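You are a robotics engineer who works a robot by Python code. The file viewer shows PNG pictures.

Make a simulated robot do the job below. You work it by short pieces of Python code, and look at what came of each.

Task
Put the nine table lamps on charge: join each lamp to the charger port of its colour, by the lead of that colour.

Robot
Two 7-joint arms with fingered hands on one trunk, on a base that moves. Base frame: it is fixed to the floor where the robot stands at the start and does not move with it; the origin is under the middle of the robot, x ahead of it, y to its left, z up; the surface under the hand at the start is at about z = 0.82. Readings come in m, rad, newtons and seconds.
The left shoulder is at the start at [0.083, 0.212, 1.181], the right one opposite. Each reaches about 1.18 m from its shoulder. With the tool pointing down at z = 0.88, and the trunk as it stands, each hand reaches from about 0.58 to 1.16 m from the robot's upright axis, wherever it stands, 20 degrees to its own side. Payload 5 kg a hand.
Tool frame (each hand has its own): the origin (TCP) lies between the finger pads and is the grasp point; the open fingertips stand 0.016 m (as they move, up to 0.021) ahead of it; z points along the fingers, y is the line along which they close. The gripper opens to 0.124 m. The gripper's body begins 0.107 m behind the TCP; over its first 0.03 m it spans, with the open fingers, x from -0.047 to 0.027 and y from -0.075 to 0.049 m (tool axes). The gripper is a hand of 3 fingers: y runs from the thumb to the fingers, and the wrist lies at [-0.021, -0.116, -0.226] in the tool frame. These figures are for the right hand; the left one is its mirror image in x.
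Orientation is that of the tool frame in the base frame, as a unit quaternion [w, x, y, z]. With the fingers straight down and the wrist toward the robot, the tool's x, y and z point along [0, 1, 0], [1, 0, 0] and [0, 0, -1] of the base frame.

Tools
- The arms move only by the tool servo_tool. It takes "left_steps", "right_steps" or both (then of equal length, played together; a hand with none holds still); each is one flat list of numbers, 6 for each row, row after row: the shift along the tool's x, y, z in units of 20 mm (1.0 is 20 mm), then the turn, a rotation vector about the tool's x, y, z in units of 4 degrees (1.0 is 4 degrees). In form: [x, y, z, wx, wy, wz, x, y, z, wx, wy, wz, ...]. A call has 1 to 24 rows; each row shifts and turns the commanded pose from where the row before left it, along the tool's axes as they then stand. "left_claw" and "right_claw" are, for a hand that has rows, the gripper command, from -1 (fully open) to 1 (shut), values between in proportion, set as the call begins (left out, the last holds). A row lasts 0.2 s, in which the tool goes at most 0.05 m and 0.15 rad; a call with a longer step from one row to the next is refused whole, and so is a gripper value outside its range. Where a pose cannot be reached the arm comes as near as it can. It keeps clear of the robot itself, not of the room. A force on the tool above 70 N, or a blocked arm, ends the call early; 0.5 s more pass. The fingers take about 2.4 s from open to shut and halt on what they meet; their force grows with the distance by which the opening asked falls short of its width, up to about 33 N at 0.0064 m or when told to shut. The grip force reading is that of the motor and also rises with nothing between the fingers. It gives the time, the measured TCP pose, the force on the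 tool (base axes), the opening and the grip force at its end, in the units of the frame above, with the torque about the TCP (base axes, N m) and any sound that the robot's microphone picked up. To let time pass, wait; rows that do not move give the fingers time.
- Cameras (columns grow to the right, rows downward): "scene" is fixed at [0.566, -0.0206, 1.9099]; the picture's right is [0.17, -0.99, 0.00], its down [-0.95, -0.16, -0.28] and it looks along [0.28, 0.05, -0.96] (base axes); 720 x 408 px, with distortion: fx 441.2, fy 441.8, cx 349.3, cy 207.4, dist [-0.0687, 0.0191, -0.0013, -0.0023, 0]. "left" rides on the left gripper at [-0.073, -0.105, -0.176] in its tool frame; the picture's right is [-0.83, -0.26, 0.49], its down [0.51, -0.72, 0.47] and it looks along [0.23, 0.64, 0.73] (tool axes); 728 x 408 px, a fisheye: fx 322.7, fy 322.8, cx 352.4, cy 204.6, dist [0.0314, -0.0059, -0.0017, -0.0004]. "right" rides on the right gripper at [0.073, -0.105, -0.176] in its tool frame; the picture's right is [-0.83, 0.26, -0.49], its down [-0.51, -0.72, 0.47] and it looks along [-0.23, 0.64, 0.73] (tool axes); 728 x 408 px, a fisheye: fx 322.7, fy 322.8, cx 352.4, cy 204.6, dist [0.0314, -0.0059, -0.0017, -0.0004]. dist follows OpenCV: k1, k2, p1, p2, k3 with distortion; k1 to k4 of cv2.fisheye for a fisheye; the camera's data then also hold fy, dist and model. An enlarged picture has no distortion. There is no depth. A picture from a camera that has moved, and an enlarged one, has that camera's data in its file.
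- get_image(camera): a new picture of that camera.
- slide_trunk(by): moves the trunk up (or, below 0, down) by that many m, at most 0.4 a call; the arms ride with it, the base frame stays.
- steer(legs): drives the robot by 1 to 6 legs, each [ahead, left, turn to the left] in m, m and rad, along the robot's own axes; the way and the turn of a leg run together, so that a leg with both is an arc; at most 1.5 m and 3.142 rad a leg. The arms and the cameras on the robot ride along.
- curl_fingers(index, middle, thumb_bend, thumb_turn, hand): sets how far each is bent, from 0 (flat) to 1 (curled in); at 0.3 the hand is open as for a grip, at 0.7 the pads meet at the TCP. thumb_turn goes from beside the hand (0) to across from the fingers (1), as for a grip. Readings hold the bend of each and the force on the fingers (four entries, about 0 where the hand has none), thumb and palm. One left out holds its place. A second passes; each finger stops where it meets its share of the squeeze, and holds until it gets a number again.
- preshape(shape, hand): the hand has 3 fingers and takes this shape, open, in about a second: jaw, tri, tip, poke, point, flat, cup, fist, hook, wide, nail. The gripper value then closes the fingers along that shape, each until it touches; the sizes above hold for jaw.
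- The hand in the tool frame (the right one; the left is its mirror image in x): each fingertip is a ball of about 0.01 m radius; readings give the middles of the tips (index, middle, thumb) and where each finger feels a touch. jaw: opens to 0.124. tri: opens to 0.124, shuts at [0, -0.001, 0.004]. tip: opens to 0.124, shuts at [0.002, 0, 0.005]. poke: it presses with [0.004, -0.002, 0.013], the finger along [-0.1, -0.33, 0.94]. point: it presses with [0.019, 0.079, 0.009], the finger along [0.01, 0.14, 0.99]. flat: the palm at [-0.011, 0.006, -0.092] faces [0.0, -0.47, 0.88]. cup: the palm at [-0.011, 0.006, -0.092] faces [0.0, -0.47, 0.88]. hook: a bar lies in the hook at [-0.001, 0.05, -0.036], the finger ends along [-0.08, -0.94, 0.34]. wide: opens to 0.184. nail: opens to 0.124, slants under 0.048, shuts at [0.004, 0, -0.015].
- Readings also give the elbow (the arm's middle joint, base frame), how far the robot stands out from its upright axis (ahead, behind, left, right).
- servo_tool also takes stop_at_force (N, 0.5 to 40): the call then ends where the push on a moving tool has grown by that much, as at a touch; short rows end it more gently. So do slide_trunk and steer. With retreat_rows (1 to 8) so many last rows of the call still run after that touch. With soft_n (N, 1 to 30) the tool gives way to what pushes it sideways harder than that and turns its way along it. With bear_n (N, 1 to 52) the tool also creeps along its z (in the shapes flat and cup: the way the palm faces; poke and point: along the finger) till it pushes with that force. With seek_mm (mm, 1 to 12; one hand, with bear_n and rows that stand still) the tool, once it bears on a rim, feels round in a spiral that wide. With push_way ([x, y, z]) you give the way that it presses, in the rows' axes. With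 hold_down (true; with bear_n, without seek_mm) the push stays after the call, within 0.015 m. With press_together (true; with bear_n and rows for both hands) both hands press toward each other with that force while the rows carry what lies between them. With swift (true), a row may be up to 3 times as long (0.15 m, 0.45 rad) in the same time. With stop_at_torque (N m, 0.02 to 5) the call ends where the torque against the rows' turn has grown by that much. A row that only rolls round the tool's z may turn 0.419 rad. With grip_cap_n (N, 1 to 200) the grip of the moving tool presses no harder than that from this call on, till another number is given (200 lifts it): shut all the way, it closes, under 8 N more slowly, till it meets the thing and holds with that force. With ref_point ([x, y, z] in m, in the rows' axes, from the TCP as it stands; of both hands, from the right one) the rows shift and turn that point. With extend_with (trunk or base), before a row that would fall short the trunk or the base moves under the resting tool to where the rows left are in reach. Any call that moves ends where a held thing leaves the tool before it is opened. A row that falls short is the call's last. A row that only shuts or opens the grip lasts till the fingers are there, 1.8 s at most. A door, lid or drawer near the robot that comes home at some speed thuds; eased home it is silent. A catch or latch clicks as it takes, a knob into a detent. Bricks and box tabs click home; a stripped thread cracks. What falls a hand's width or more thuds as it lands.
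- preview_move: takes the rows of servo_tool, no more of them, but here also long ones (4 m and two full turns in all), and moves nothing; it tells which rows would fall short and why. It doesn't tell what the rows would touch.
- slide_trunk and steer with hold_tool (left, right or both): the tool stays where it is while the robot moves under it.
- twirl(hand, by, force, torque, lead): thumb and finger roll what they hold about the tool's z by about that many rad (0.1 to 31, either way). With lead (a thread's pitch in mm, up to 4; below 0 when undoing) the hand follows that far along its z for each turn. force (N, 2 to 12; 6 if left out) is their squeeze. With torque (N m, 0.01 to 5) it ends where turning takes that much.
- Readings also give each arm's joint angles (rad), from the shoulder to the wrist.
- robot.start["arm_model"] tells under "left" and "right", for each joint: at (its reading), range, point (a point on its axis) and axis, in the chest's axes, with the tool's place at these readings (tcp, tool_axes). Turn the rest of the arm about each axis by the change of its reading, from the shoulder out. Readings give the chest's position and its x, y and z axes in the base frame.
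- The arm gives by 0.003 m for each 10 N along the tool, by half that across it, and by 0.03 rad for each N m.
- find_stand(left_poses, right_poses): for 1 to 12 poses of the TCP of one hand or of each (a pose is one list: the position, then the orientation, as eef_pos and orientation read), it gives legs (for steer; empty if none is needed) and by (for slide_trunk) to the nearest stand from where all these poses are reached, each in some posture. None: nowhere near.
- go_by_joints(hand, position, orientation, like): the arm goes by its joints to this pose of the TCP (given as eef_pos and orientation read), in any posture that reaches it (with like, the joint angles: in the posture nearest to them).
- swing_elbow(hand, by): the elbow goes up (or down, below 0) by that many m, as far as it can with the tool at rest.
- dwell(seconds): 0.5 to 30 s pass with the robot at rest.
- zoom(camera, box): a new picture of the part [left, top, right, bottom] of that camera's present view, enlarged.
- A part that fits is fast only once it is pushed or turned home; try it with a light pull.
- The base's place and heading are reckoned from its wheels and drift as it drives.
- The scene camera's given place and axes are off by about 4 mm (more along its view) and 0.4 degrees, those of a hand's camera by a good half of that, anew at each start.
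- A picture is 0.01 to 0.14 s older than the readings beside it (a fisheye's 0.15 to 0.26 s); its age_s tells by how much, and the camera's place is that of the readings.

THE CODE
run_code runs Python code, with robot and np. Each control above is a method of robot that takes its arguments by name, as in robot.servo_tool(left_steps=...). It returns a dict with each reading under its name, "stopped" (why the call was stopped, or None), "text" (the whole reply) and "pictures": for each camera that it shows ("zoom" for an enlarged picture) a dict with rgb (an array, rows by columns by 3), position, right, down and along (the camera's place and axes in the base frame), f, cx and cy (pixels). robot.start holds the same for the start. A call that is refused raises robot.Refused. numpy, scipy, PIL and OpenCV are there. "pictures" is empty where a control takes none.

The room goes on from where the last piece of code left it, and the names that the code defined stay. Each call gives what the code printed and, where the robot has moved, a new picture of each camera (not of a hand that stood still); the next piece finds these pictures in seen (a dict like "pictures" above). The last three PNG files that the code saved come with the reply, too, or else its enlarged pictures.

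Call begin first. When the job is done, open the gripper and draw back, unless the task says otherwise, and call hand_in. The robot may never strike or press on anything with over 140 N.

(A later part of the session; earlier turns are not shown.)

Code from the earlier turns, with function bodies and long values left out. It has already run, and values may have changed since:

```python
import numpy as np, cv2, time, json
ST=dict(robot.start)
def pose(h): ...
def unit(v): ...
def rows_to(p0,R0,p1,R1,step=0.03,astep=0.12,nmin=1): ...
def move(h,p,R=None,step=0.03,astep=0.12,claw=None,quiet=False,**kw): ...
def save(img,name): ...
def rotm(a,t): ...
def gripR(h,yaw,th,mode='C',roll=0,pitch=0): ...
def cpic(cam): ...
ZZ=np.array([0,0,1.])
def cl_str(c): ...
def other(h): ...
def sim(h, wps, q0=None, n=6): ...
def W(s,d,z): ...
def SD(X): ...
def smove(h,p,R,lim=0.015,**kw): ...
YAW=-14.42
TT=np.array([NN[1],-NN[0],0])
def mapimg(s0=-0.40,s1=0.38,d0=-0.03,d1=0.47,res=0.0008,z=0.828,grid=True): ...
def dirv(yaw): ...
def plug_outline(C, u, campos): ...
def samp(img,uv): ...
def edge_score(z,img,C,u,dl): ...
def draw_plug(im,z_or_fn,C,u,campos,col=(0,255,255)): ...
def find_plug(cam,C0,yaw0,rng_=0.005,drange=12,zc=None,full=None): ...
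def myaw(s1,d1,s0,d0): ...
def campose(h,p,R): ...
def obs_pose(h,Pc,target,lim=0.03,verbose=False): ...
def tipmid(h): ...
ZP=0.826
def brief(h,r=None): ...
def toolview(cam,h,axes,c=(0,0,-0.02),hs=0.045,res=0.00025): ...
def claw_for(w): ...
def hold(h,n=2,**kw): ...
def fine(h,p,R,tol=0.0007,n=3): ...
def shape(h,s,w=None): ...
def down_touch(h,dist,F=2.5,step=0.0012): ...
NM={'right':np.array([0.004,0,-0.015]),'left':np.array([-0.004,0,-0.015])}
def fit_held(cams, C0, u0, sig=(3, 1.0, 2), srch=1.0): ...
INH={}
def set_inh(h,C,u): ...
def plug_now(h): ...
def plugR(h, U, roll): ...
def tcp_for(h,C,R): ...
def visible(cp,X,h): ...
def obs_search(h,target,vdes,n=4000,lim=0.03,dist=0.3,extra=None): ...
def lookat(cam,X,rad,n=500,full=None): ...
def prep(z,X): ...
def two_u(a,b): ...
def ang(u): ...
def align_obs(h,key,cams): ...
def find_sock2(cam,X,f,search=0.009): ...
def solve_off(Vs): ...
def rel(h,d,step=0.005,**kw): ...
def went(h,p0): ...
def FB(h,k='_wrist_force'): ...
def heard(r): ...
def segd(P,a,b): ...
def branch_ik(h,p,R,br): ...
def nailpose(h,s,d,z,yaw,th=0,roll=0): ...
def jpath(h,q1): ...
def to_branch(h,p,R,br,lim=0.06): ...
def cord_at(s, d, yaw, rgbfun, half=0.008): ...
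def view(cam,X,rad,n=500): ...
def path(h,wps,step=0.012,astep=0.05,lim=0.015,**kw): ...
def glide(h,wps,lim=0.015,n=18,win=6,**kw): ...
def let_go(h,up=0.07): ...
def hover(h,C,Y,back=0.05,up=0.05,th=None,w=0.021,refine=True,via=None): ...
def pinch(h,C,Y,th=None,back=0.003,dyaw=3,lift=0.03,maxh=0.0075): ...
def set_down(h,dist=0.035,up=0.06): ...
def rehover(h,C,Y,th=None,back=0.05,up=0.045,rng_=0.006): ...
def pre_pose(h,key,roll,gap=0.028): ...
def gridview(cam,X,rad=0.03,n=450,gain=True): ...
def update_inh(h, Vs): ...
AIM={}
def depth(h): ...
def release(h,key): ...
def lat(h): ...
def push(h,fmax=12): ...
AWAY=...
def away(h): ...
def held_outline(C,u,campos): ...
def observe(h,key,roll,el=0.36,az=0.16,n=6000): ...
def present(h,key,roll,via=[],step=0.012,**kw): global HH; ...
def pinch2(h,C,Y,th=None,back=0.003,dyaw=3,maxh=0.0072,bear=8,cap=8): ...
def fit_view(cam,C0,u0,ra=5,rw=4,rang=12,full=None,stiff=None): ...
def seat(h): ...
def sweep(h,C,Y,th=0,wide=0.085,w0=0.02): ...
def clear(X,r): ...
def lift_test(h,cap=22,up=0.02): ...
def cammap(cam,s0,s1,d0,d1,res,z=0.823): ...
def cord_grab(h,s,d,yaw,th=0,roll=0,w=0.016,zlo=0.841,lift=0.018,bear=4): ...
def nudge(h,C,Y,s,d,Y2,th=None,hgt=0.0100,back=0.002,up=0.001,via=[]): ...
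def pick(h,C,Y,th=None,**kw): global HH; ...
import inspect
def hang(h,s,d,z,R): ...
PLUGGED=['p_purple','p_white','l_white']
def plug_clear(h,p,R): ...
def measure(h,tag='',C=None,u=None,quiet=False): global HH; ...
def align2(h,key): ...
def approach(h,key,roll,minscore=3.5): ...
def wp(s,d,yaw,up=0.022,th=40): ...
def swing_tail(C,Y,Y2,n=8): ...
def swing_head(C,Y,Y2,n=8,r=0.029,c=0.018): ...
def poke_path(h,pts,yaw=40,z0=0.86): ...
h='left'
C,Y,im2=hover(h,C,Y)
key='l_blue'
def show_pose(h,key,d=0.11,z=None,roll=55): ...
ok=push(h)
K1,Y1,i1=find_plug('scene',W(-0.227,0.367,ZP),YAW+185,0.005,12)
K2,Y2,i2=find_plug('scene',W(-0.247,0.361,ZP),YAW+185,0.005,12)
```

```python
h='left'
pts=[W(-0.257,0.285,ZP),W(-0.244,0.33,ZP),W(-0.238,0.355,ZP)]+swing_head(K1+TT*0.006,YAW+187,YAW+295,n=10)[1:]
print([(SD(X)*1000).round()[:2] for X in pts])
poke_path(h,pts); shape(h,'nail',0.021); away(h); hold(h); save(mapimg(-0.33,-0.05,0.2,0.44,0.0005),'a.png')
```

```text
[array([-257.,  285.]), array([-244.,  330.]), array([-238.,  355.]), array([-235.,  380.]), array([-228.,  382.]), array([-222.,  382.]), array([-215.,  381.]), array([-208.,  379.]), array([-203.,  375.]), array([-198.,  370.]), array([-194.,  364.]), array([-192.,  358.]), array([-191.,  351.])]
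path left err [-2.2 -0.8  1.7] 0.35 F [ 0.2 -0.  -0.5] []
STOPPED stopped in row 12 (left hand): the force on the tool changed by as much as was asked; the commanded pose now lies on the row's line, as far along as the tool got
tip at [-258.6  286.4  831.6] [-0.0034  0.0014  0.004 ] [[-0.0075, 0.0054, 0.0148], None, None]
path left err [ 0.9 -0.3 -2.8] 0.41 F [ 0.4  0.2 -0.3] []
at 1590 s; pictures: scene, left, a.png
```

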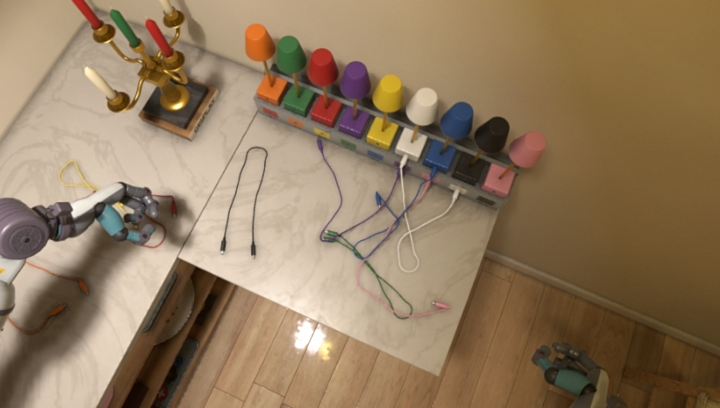

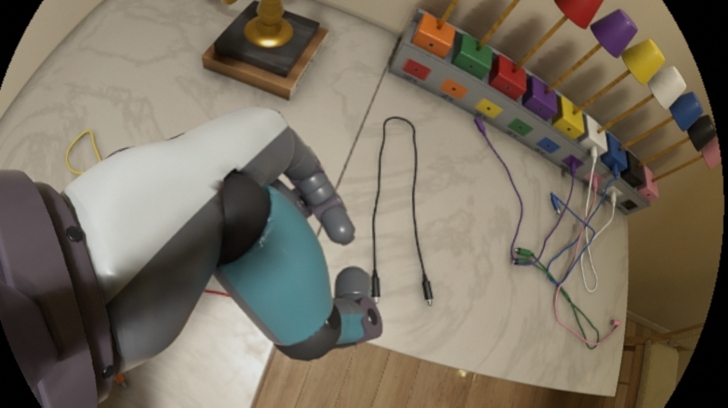

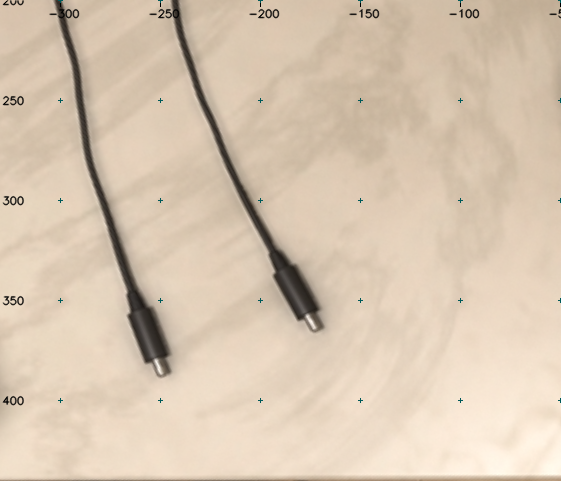

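```python
def turn_plug(h,C,Y,s,d,Y2,rev=False,up=0.004,via=[],dry=False):
    # firm straight-down pinch; rev: the pin points away from the camera side
    o=180 if rev else 0; Ra=gripR(h,Y+o,0); Rb=gripR(h,Y2+o,0)
    w,q=sim(h,[(C+ZZ*0.12-dirv(Y+o)*0.035-Ra@NM[h],Ra),(C+ZZ*0.01-Ra@NM[h],Ra)]+[(W(a,b,0.84+up)-Rb@NM[h],Rb) for a,b in via]+[(W(s,d,0.836)-Rb@NM[h],Rb)]); print(cl_str(w),np.round(q,2))
    if dry: return
    assert w['-e']>-0.002 and w['jm']>0.05
    shape(h,'nail',0.021); P=C+ZZ*0.05-dirv(Y+o)*0.04-Ra@NM[h]
    path(h,[(P+ZZ*0.07,Ra)],step=0.035,astep=0.12); smove(h,P,Ra,lim=0.005,quiet=True); hold(h)
    C,Y,im=find_plug(h,C,Y,0.005,12); save(im,'b.png')
    pinch2(h,C,Y+o,th=0,back=0.0,dyaw=3,bear=5); lift_test(h,cap=14,up=up)
    zc=plug_now(h)[0][2]; R0=pose(h)[1]; Rb=rotm(ZZ,np.radians(Y2-Y))@R0
    path(h,[(tcp_for(h,W(a,b,zc),Rb),Rb) for a,b in via]+[(tcp_for(h,W(s,d,zc),Rb),Rb)],step=0.008,astep=0.08,lim=0.003); r=hold(h); print(r.get(h+'_touch'))
    set_down(h,dist=zc-ZP+0.008,up=0.06)
C,Y,im=find_plug('scene',W(-0.182,0.345,ZP),YAW+208,0.005,12)
turn_plug('right',C,Y,-0.10,0.36,YAW+290,rev=True)
away('right'); hold('right'); save(mapimg(-0.33,-0.0,0.2,0.44,0.0005),'a.png')
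```

```text
plug scene [-181.9  345.4  826. ] yaw 195.3 score 7.81
lamp 296 tip 302 wall 158 cand 212 tab 31 jm 99 -e -0 oth -29 [ 2.15  0.23 -1.9   1.82 -2.3   1.27 -1.43]
path right err [-1.   1.7  2.2] 0.22 F [-0.1 -0.3 -0.4] []
plug right [-181.7  350.1  826. ] yaw 200.0 score 5.37
STOPPED stopped in row 13 (right hand): the force on the tool changed by as much as was asked; the commanded pose now lies on the row's line, as far along as the tool got
nails off by [0.7 0.9 5.2] None
pressed: off by [1.1 1.1 4.7] [[0.0103, 0.014, -0.0052], None, None] [-0.3  0.7  6.3]
r t 1606.5 SD [-179.6  352.5  814.9] F [0.8, 0.0, 6.5] open 0.0067 grip 8.1 ff [10.3, 0.0, 0.0, 0.0, 7.9, 0.0]
   tips [0.0063, 0.011, -0.0143] [0.0031, -0.0144, -0.0171] touch [[0.0074, 0.0071, -0.0102], None, [0.0033, -0.008, -0.0141]] stopped None
closed: off by [0.1 0.8 3.9]
grip 11.0 [[0.0053, 0.0051, -0.0124], None, [0.0028, -0.0074, -0.0147]]
Traceback (most recent call last):
  File "code154", line 15, in <module>
    turn_plug('right',C,Y,-0.10,0.36,YAW+290,rev=True)
    ~~~~~~~~~^^^^^^^^^^^^^^^^^^^^^^^^^^^^^^^^^^^^^^^^^
  File "code154", line 12, in turn_plug
    path(h,[(tcp_for(h,W(a,b,zc),Rb),Rb) for a,b in via]+[(tcp_for(h,W(s,d,zc),Rb),Rb)],step=0.008,astep=0.08,lim=0.003); r=hold(h); print(r.get(h+'_touch'))
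    ~~~~^^^^^^^^^^^^^^^^^^^^^^^^^^^^^^^^^^^^^^^^^^^^^^^^^^^^^^^^^^^^^^^^^^^^^^^^^^^^^^^^^^^^^^^^^^^^^^^^^^^^^^^^^^^^^^^^
  File "code50", line 4, in path
    if min(w['lamp'],w['cand'],w['wall'],w['tab'],w['oth'])<lim or w['-e']<-0.004: raise RuntimeError('unsafe '+cl_str(w))
                                                                                   ^^^^^^^^^^^^^^^^^^^^^^^^^^^^^^^^^^^^^^^
RuntimeError: unsafe lamp 298 tip 325 wall 376 cand 251 tab 34 jm 205 -e -0 oth 1
at 1609 s; pictures: scene, right, b.png
```

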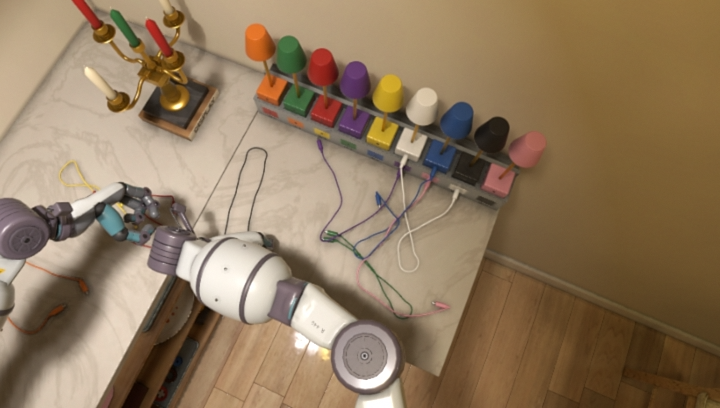

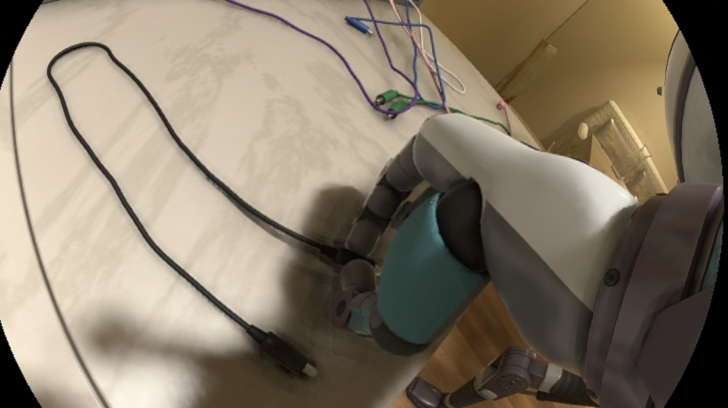

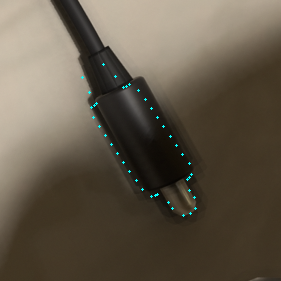

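```python
p,R=pose('left'); w,_=sim('left',[(W(-0.52,0.47,1.04),R)]); print(cl_str(w))
move('left',W(-0.52,0.47,1.04),R,step=0.02)
FAR={'left':(W(-0.52,0.47,1.04),R),'right':AWAY['right']}
h='right'; zc=plug_now(h)[0][2]; Rb=rotm(ZZ,np.radians(78))@pose(h)[1]
path(h,[(tcp_for(h,W(-0.10,0.36,zc),Rb),Rb)],step=0.008,astep=0.08,lim=0.003); r=hold(h); print(r.get(h+'_touch'))
set_down(h,dist=zc-ZP+0.008,up=0.06); away(h); hold(h); save(mapimg(-0.33,-0.0,0.2,0.44,0.0005),'a.png')
exec(inspect.getsource(turn_plug).replace("assert w['-e']>-0.002 and w['jm']>0.05","assert w['-e']>-0.002 and w['jm']>0.05 and w['oth']>0.03"))
```

```text
lamp 379 tip 392 wall 132 cand 161 tab 206 jm 389 -e -0 oth 14
move left err [-0.7 -0.8 -0.8] 0.28 F [-0.4, 0.2, 0.0]
path right err [ 1.8 -1.4 -1.5] 0.44 F [ 0.6 -0.3  0.3] []
[[0.0037, 0.0042, -0.0115], None, [0.0031, -0.0073, -0.0129]]
STOPPED stopped in row 7 (right hand): the force on the tool changed by as much as was asked; the commanded pose now lies on the row's line, as far along as the tool got
down True [-99. 360. 827.]
path right err [-2.8  0.3 -0.9] 0.39 F [-0.3  0.8  0.1] []
at 1627 s; pictures: scene, right, left, a.png
```

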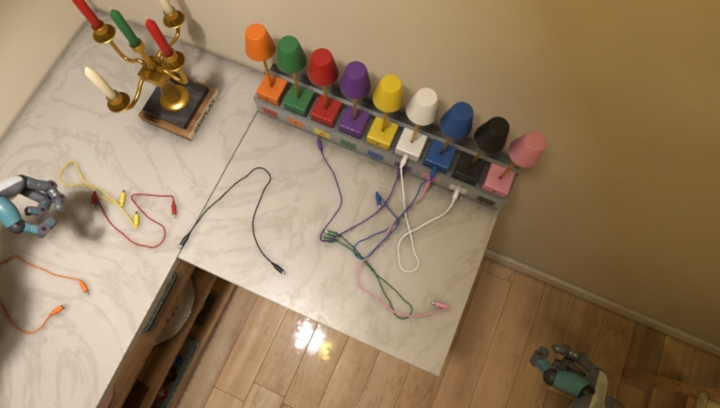

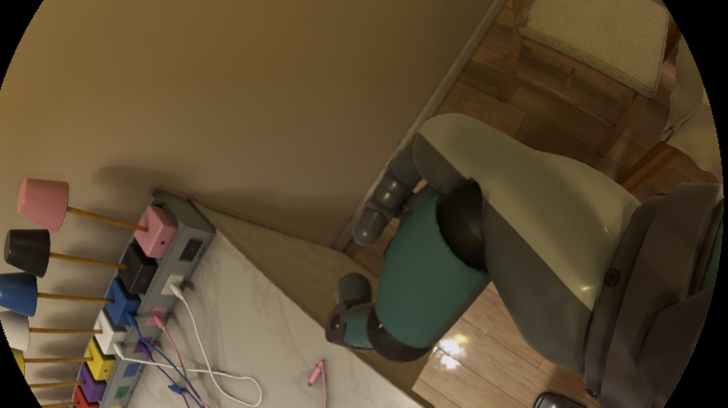

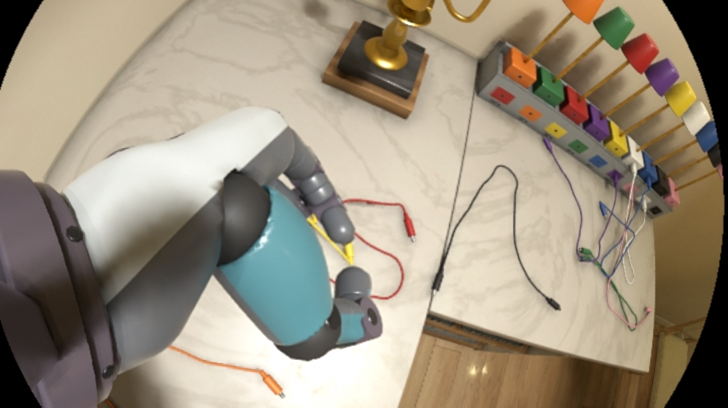

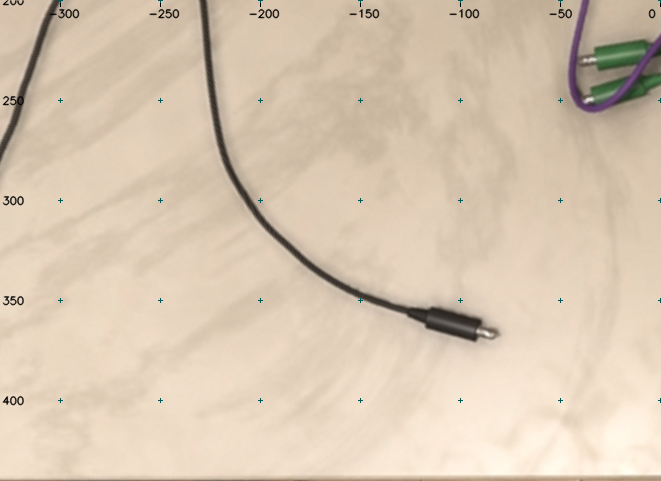

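```python
h='left'; C,Y,im=find_plug('scene',W(-0.103,0.362,ZP),YAW-104,0.005,12)
C,Y,im2=hover(h,C,Y); save(np.hstack([im,im2]),'a.png')
```

```text
plug scene [-103.   361.5  826. ] yaw -119.7 score 8.21
path left err [-0.3  0.7  1.2] 0.29 F [-0.3  0.1 -0.5] []
Traceback (most recent call last):
  File "code156", line 2, in <module>
    C,Y,im2=hover(h,C,Y); save(np.hstack([im,im2]),'a.png')
            ~~~~~^^^^^^^
  File "code58", line 10, in hover
    path(h,(via or [])+[(P+ZZ*0.08,R)],step=0.035,astep=0.12); smove(h,P,R,lim=0.005,quiet=True); hold(h)
                                                               ~~~~~^^^^^^^^^^^^^^^^^^^^^^^^^^^^
  File "code13", line 41, in smove
    raise RuntimeError('unsafe '+cl_str(w))
RuntimeError: unsafe lamp 283 tip 319 wall 368 cand 205 tab 35 jm 0 -e -13 oth 598
at 1630 s; pictures: scene, left, 1963_zoom.png
```

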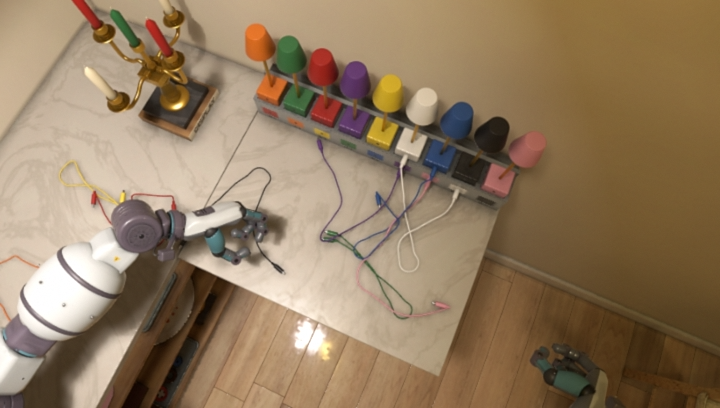

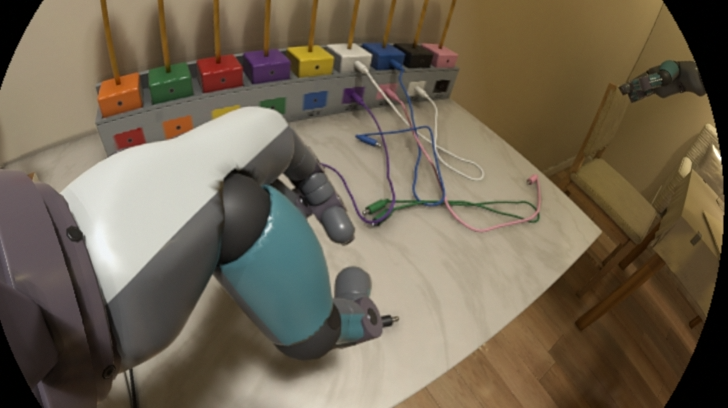

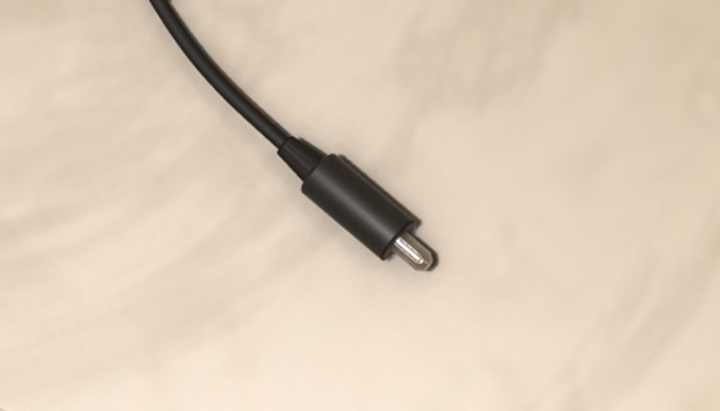

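```python
print(ST['left_joint angles'])
def prev(h,wps):
    p0,R0=pose(h); rows=[]
    for p,R in wps: rows+=rows_to(p0,R0,np.array(p),R,0.06,0.3); p0,R0=np.array(p),R
    r=robot.preview_move(**{h+'_steps':[float(x) for row in rows[:24] for x in row]}); print(len(rows),r['text'][:600])
for dy,th in ((0,40),(10,40),(-10,40),(0,32)):
    R=gripR(h,Y+dy,th); wps=[(C+ZZ*0.05-dirv(Y)*0.05-R@NM[h],R),(C+ZZ*0.005-R@NM[h],R)]; w,q=sim(h,wps); print(dy,th,cl_str(w),np.round(q,2))
R=gripR(h,Y,40); prev(h,[(C+ZZ*0.05-dirv(Y)*0.05-R@NM[h],R),(C+ZZ*0.005-R@NM[h],R)])
```

```text
[1.55, 1.079, -1.002, 1.744, -1.203, 0.965, -3.002]
0 40 lamp 283 tip 319 wall 368 cand 205 tab -1 jm 0 -e -13 oth 577 [ 1.06  0.84 -0.55  1.76 -1.55  1.08 -3.  ]
10 40 lamp 287 tip 318 wall 371 cand 221 tab 10 jm 83 -e -0 oth 580 [ 1.18  1.01 -0.82  1.85 -1.58  0.78 -2.77]
-10 40 lamp 275 tip 319 wall 360 cand 175 tab -34 jm 0 -e -60 oth 570 [ 1.07  0.7  -0.43  1.66 -1.54  1.33 -3.  ]
0 32 lamp 285 tip 320 wall 370 cand 214 tab 15 jm 0 -e -2 oth 576 [ 1.24  0.96 -0.82  1.82 -1.59  0.94 -2.94]
4 left hand would fall short: row 2 (row 2: joint 7 at its end (1 is at the shoulder); short by 0.018 m and 0.0 rad; another posture of the arm reaches the last pose; with extend_with the robot looks for a place from which the rows are in reach)
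left fingertips at the last pose, as now bent (base frame): [[0.712, 0.161, 0.831], [0.711, 0.208, 0.851], [0.677, 0.184, 0.831]]
at 1630 s; pictures: scene
```

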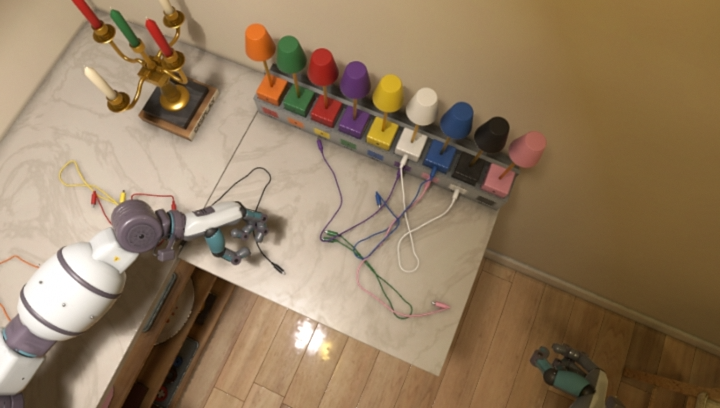

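```python
R=gripR(h,Y+17,40); smove(h,C+ZZ*0.045-dirv(Y+17)*0.045-R@NM[h],R,lim=0.005,quiet=True); hold(h)
C,Y,im=find_plug(h,C,Y,0.005,6); print(ST['left_joint angles'])
C2,Y2=nudge(h,C,Y+12,-0.075,0.35,Y+45,up=0.003)
C,Y,im2=rehover(h,C2,Y2-10,rng_=0.008); print(ST['left_joint angles']); save(np.hstack([im,im2]),'a.png')
```

```text
plug left [-97.5 360.  826. ] yaw -120.9 score 6.97
[1.431, 1.171, -1.103, 1.888, -1.491, 0.623, -2.66]
nudge: nails off by [0.9 0.  9.2] None
  held 0.004 [[-0.0001, 0.0035, -0.0059], None, [0.0004, -0.0077, -0.005]]
path left err [-0.1  0.4  1.3] 0.73 F [-0.   0.1  0.1] []
  still [[0.0004, 0.0038, -0.0059], None, [0.0, -0.0082, -0.005]]
plug left [-74.  352.1 826. ] yaw -112.6 score 7.10
[1.321, 1.176, -1.035, 2.08, -2.185, 0.642, -1.852]
at 1646 s; pictures: scene, left, a.png
```

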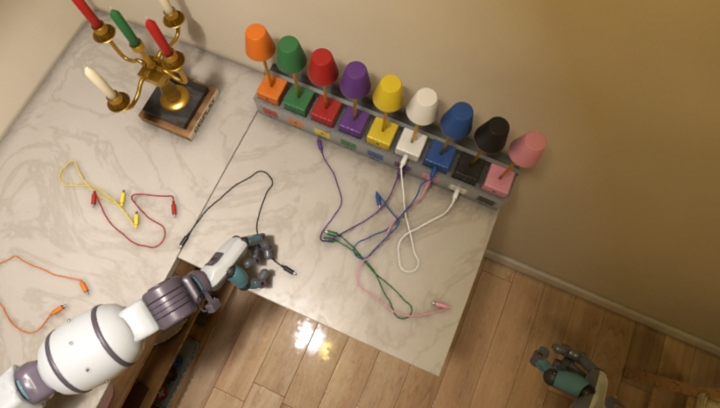

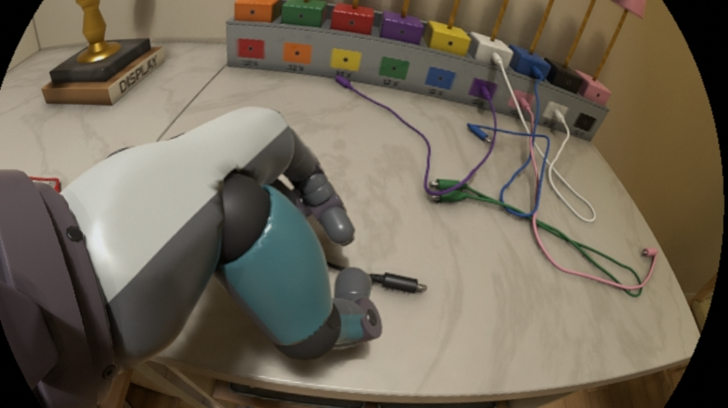

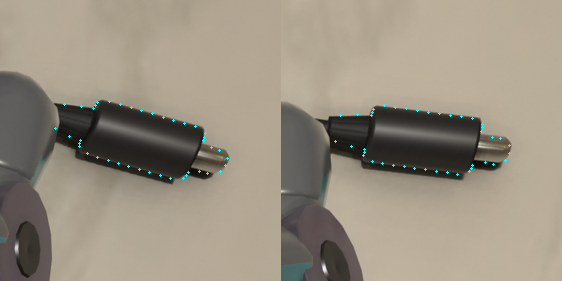

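```python
R=gripR(h,Y+3,40); w,q=sim(h,[(C+ZZ*0.04-R@NM[h],R),(C+ZZ*0.003-R@NM[h],R)]); print(cl_str(w),np.round(q,2)); assert w['jm']>0.08
C,Y,im=rehover(h,C,Y+3,back=0.04,up=0.04,rng_=0.003)
pick(h,C,Y); print(ST['left_joint angles'])
```

```text
lamp 292 tip 322 wall 372 cand 296 tab 8 jm 318 -e -0 oth 541 [ 1.43  1.04 -1.16  1.86 -1.55  0.62 -2.68]
plug left [-74.1 354.4 826. ] yaw -110.4 score 7.45
STOPPED stopped in row 13 (left hand): the force on the tool changed by as much as was asked; the commanded pose now lies on the row's line, as far along as the tool got
nails off by [ 0.  -1.1  5.7] [None, None, [0.0035, -0.0237, -0.0061]]
pressed: off by [ 0.3 -1.3  3.9] [[0.002, 0.0228, -0.0058], None, [0.0029, -0.0237, -0.006]] [-2.  -2.6  9.7]
l t 1659.0 SD [-68.8 356.4 816.1] F [-0.7, 2.1, 7.3] open 0.0063 grip 7.9 ff [7.2, 0.1, 0.0, 0.0, 13.3, 0.1]
   tips [-0.0055, 0.0102, -0.0147] [-0.0045, -0.0158, -0.0163] touch [[-0.004, 0.0044, -0.0128], None, [-0.0021, -0.0143, -0.0101]] stopped None
closed: off by [ 1.6 -1.9  4.1]
grip 7.6 [[-0.0035, 0.0026, -0.0131], None, [-0.0051, -0.0077, -0.0128]]
own view 5.28 [-0.2 -3.2 -2.5] squeeze 7.7
[1.45, 1.072, -1.152, 1.918, -1.62, 0.628, -2.56]
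at 1663 s; pictures: scene, left, p.png
```

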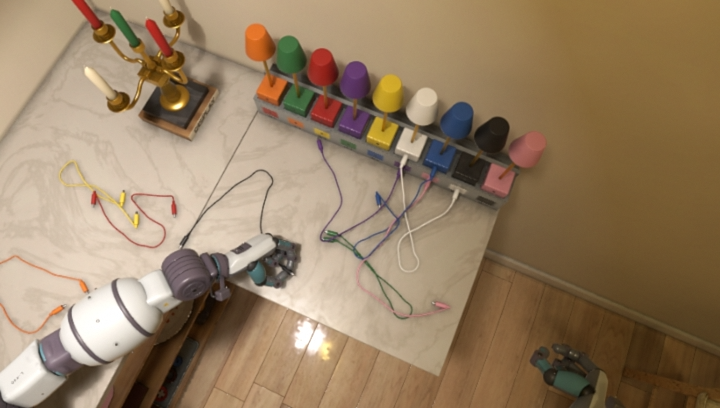

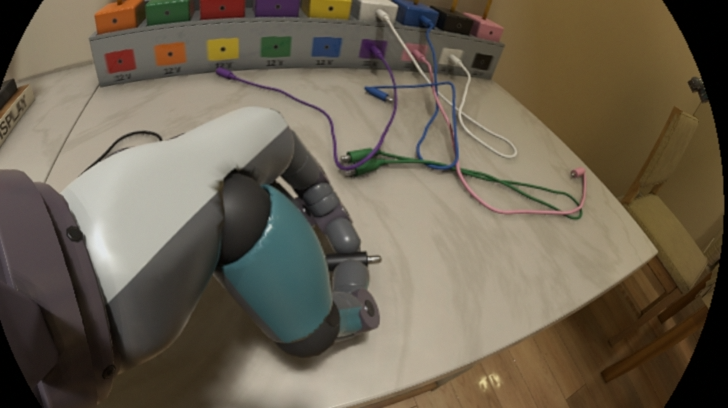

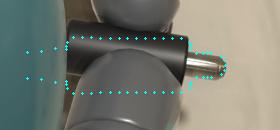

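```python
key='l_black'
Rr=AWAY['right'][1]; print(SD(AWAY['right'][0]),cl_str(sim('right',[(W(0.62,0.2,1.03),Rr)])[0]))
path('right',[(W(0.62,0.2,1.03),Rr)],step=0.035); FAR['right']=(W(0.62,0.2,1.03),Rr)
p,R=pose(h); R1=gripR(h,YAW-75,40)
wps=[(p+ZZ*0.1,R),(W(0.05,0.33,1.07),R1),(W(0.20,0.335,1.08),R1)]
print(cl_str(sim(h,wps+[(W(0.35,0.335,1.08),R1)])[0]))
path(h,wps,step=0.014,astep=0.06); r=hold(h); print(r.get(h+'_touch'))
save(gridview('right',W(-0.1,0.3,0.9),0.3,600),'a.png') if visible(cpic('right'),W(-0.1,0.3,0.9),'right') else None
```

```text
[0.48 0.3  1.03] lamp 355 tip 321 wall 159 cand 938 tab 198 jm 219 -e -0 oth 581
path right err [-0.2 -0.   0.9] 0.21 F [ 0.3 -0.2  0.2] []
lamp 289 tip 301 wall 349 cand 304 tab 82 jm 306 -e -0 oth 256
path left err [ 0.3 -3.3  0.2] 0.58 F [-0.3 -0.3 -0.7] []
[[-0.0039, 0.0027, -0.0122], None, [-0.0039, -0.0077, -0.0129]]
at 1672 s; pictures: scene, right, left
```

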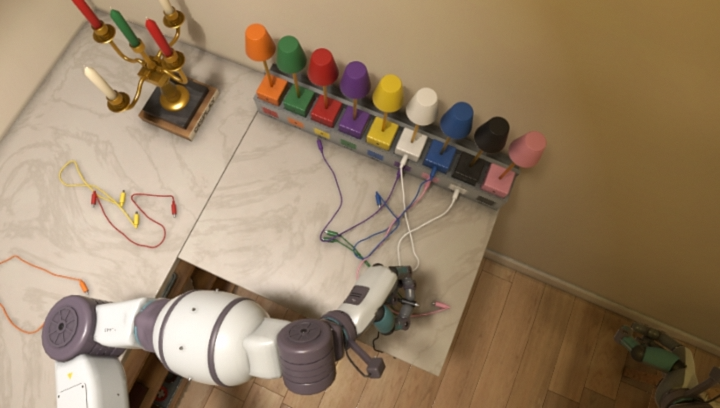

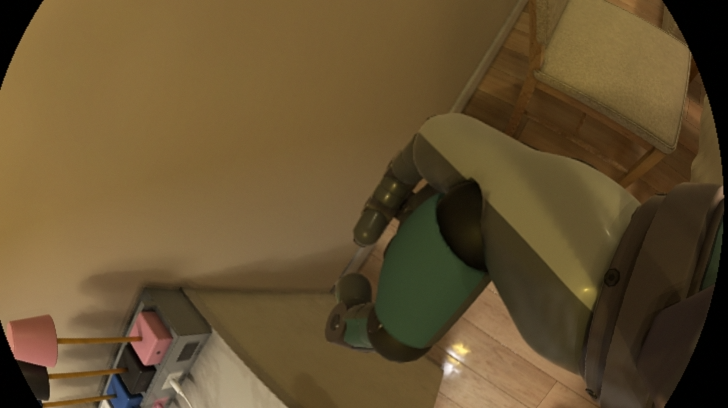

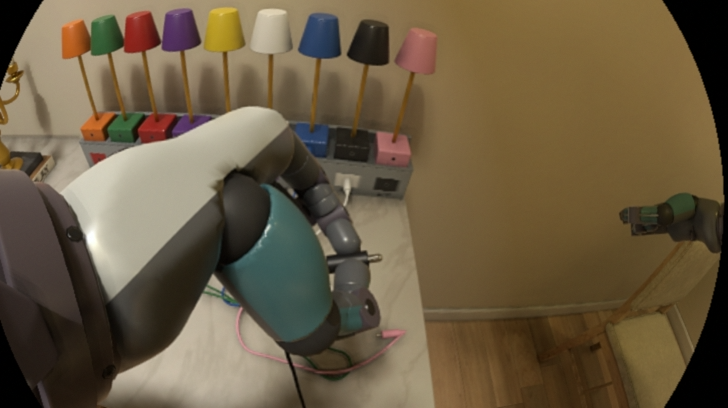

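```python
save(robot.zoom(camera='scene',box=[150,230,450,400])['pictures']['zoom']['rgb'],'a.png')
save(robot.zoom(camera='left',box=[180,280,420,408])['pictures']['zoom']['rgb'],'b.png')
print(SD(plug_now('left')[0]),FB('left'))
```

```text
[0.2    0.3388 1.0875] [-1.2  0.3 -0.7]
at 1676 s; pictures: a.png, b.png
```

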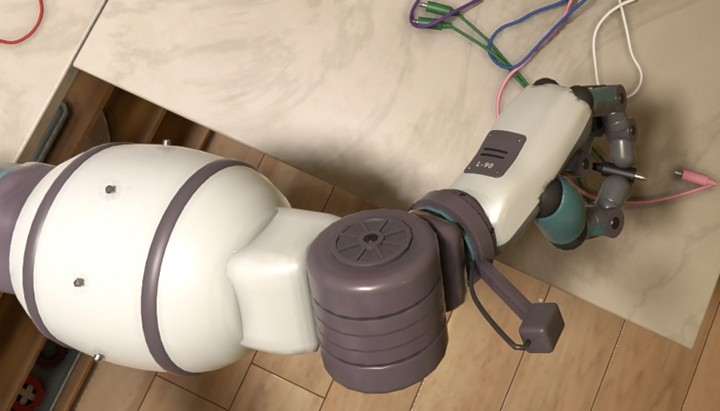

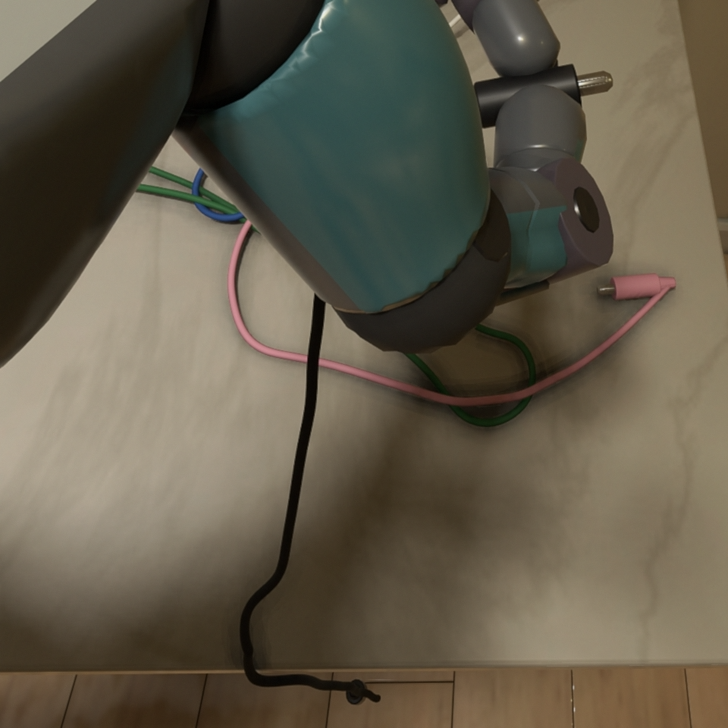

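```python
p,R=pose(h); C,u=plug_now(h)
wps=[hang(h,0.16,0.42,1.15,R),hang(h,0.13,0.475,1.22,R),hang(h,0.10,0.475,1.47,R)]
w,q=sim(h,wps+[hang(h,-0.2,0.30,1.47,R)]); print(cl_str(w),np.round(q,2))
path(h,wps[:2],step=0.008,astep=0.06,stop_at_force=5); hold(h,4)
path(h,wps[2:],step=0.008,astep=0.06,stop_at_force=5); r=hold(h,6); print(r.get(h+'_touch'))
save(robot.zoom(camera='left',box=[150,200,480,408])['pictures']['zoom']['rgb'],'b.png')
```

```text
lamp 336 tip 350 wall 257 cand 362 tab 219 jm 91 -e -0 oth 412 [ 2.39  0.83 -0.97  1.41 -1.46  1.48 -2.2 ]
path left err [-0.2 -1.6 -1.9] 0.0 F [-0.7 -0.6  0. ] []
path left err [1.5 1.4 1.1] 0.0 F [-0.6 -0.2 -0.1] []
[[-0.0035, 0.0019, -0.0114], None, [-0.0039, -0.0092, -0.0119]]
at 1703 s; pictures: scene, left, b.png
```

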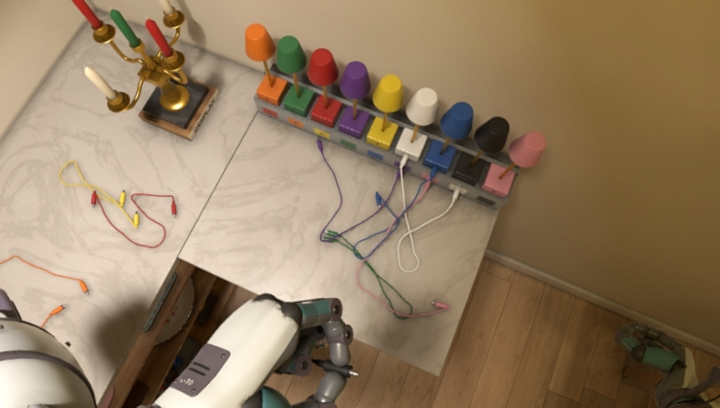

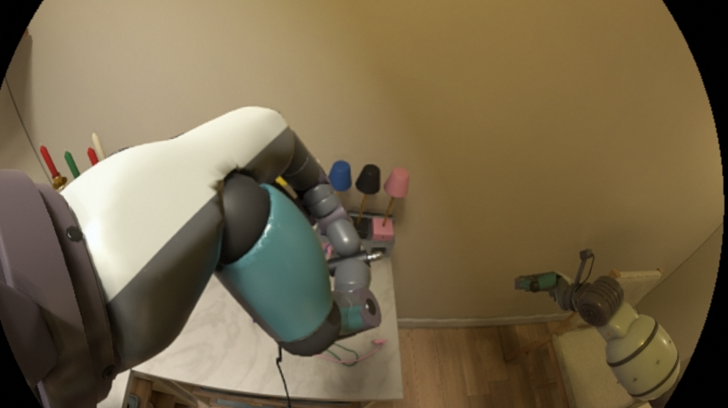

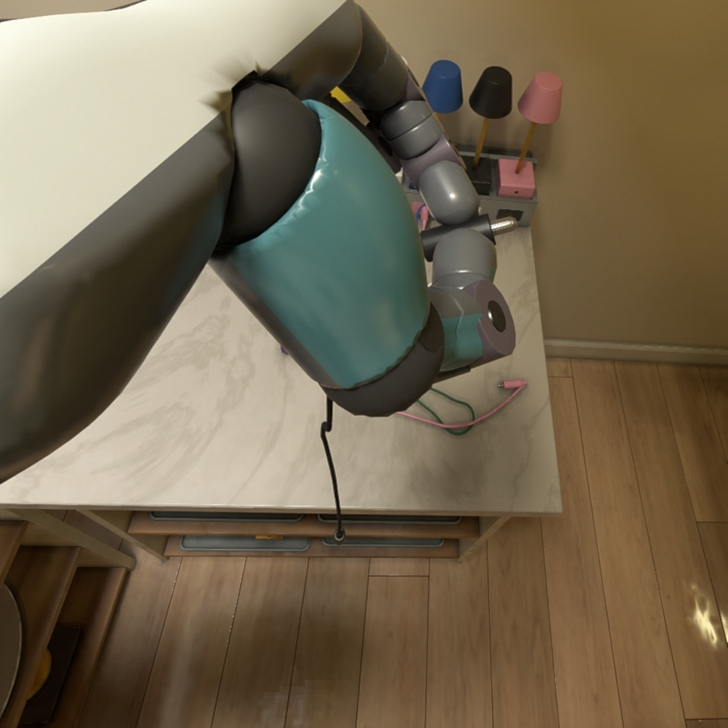

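```python
p,R=pose(h)
glide(h,[hang(h,-0.17,0.29,1.46,R)],n=16,win=8); hold(h,10)
path(h,[hang(h,-0.17,0.29,1.385,R)],step=0.005); hold(h,4)
i0=robot.zoom(camera='left',box=[150,200,480,408])['pictures']['zoom']['rgb']
path(h,[hang(h,-0.12,0.295,1.35,R),hang(h,-0.02,0.30,1.30,R)],step=0.008); r=hold(h,4); print(r.get(h+'_touch'))
save(i0,'a.png'); save(robot.zoom(camera='left',box=[100,200,430,408])['pictures']['zoom']['rgb'],'b.png')
```

```text
glide left err [-0.5 -0.6  1.9] 0.34 F [-0.8  0.3  0.2] []
path left err [-0.4 -0.2 -1.3] 0.22 F [ 0.2  0.  -0.2] []
path left err [1.2 0.5 0.2] 0.22 F [ 0.6 -0.3  0. ] []
[[-0.0042, 0.0024, -0.0102], None, [-0.0045, -0.0086, -0.0113]]
at 1721 s; pictures: scene, left, a.png, b.png
```

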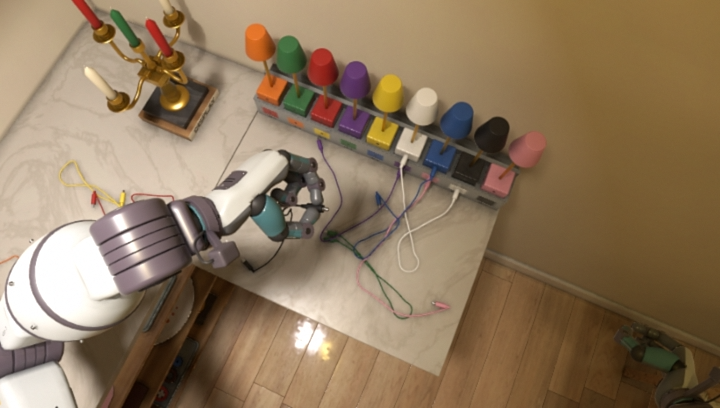

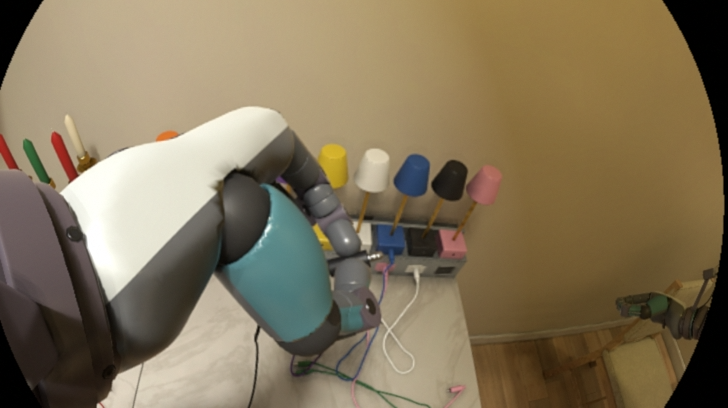

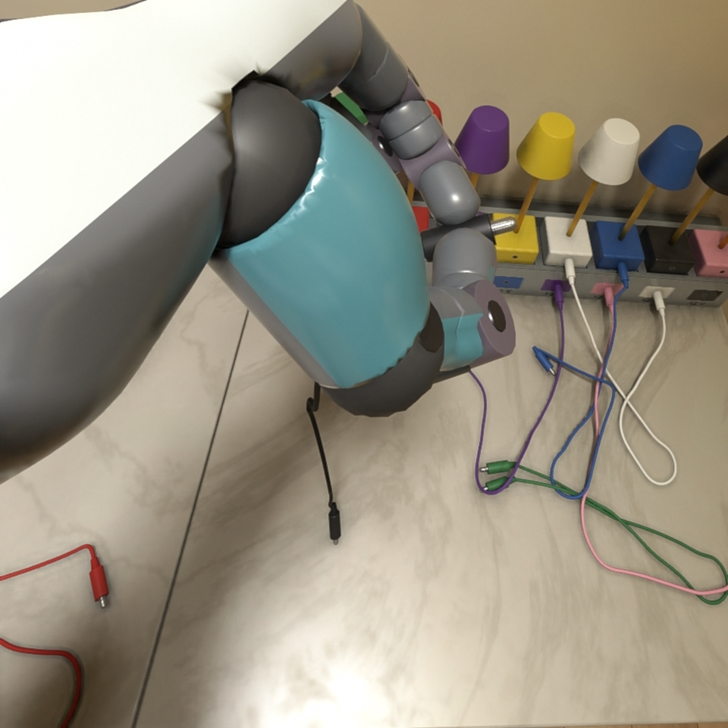

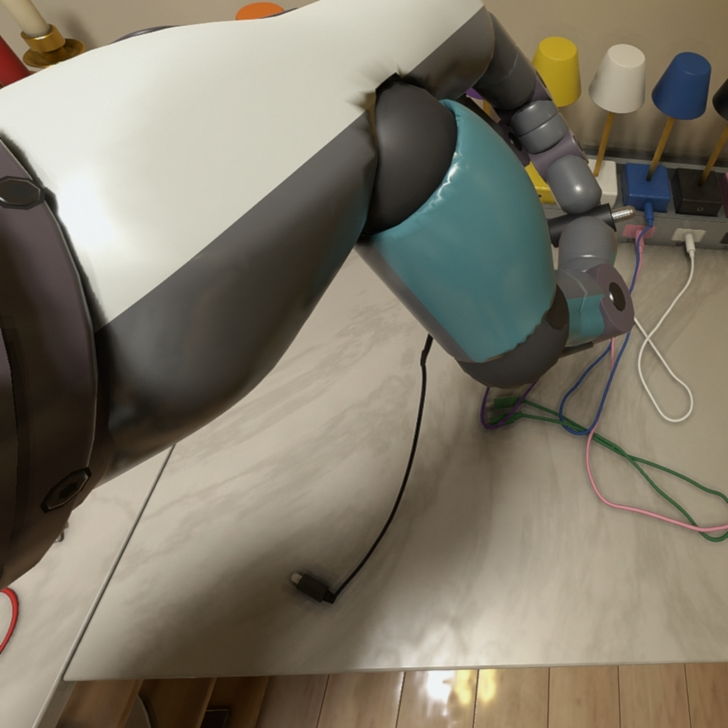

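```python
p,R=pose(h); R2=gripR(h,YAW-55,40)
wps=[hang(h,0.12,0.25,1.235,R),hang(h,0.25,0.20,1.12,R2),hang(h,0.365,0.17,1.02,R2)]
w,q=sim(h,wps); print(cl_str(w),np.round(q,2))
path(h,wps,step=0.011,astep=0.06); r=hold(h,3); print(r.get(h+'_touch'))
save(robot.zoom(camera='scene',box=[150,200,450,370])['pictures']['zoom']['rgb'],'a.png')
```

```text
lamp 124 tip 138 wall 206 cand 344 tab 206 jm 436 -e -0 oth 190 [ 2.22  0.03 -1.69  1.59 -2.38  1.2  -0.76]
path left err [ 0.2 -3.2  0.8] 0.41 F [ 1.5 -0.2  0.3] []
[[-0.0041, 0.0026, -0.0121], None, [-0.0047, -0.0079, -0.0107]]
at 1732 s; pictures: scene, left, a.png
```

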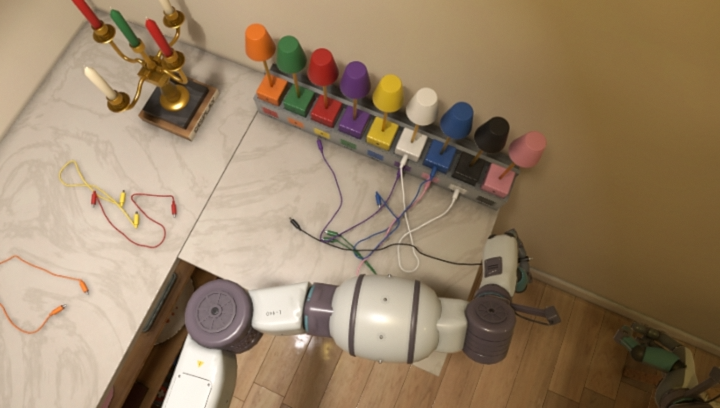

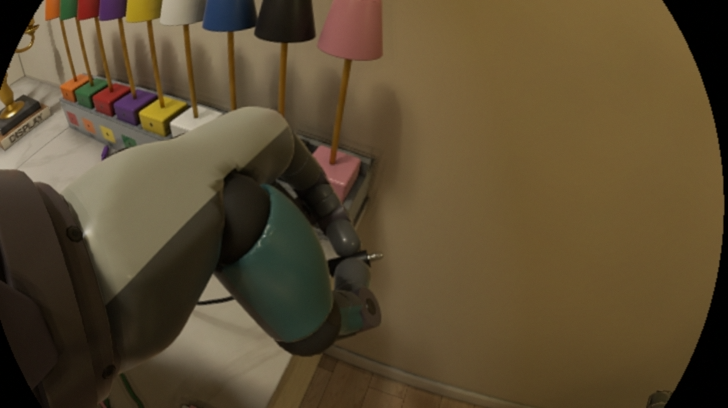

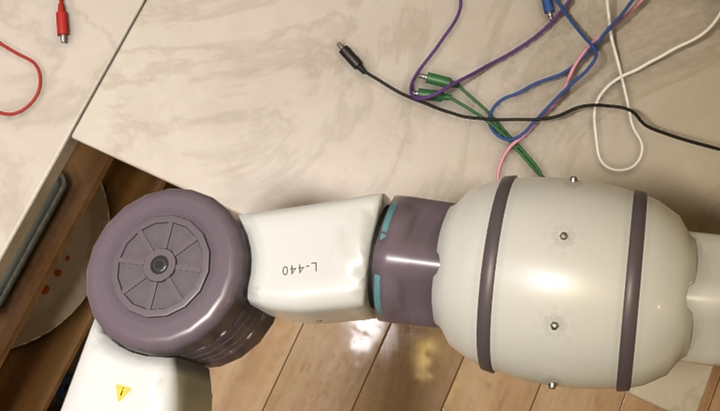

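```python
path(h,[show_pose(h,key,0.125)],step=0.012,astep=0.07); r=hold(h); print(r.get(h+'_touch'))
observe(h,key,20); hold(other(h),3)
t=np.radians(25); INH[h]=(np.array([-0.0028,-0.002,-0.011]),unit(np.array([-np.cos(t),-0.05,np.sin(t)])))
i1=measure(h); i2=measure(h); save(np.vstack([i1,i2]),'b.png')
```

```text
path left err [0.7 2.6 0.7] 0.22 F [-0.4  0.3  0.2] []
[[-0.0044, 0.0019, -0.0101], None, [-0.0038, -0.0079, -0.0106]]
final pose lamp 17 tip -10 wall 75 cand 493 tab 90 jm 0.23 e 0.0000
obs cost 0.09 cam [0.5932 0.0831 1.039 ] tcp [0.4073 0.0564 0.9168] lamp 106 tip 63 wall 111 cand 821 tab 41 jm 562 -e -0 oth 151
path right err [ 1.1  1.  -0. ] 0.33 F [0.5 0.9 0.8] []
 [5.8, 7.0] in hand [ -4.8  -4.7 -12.6] [-0.936 -0.091  0.341] tilt 20.0 yaw +15.4 pitch +10.4
  side view offset [ 0.5 -3.  -0.6]
 [5.9, 7.0] in hand [ -5.4  -4.9 -12.4] [-0.938 -0.086  0.336] tilt 19.7 yaw +15.9 pitch +10.4
  side view offset [ 0.6 -3.6 -0.8]
at 1740 s; pictures: scene, right, left, b.png
```

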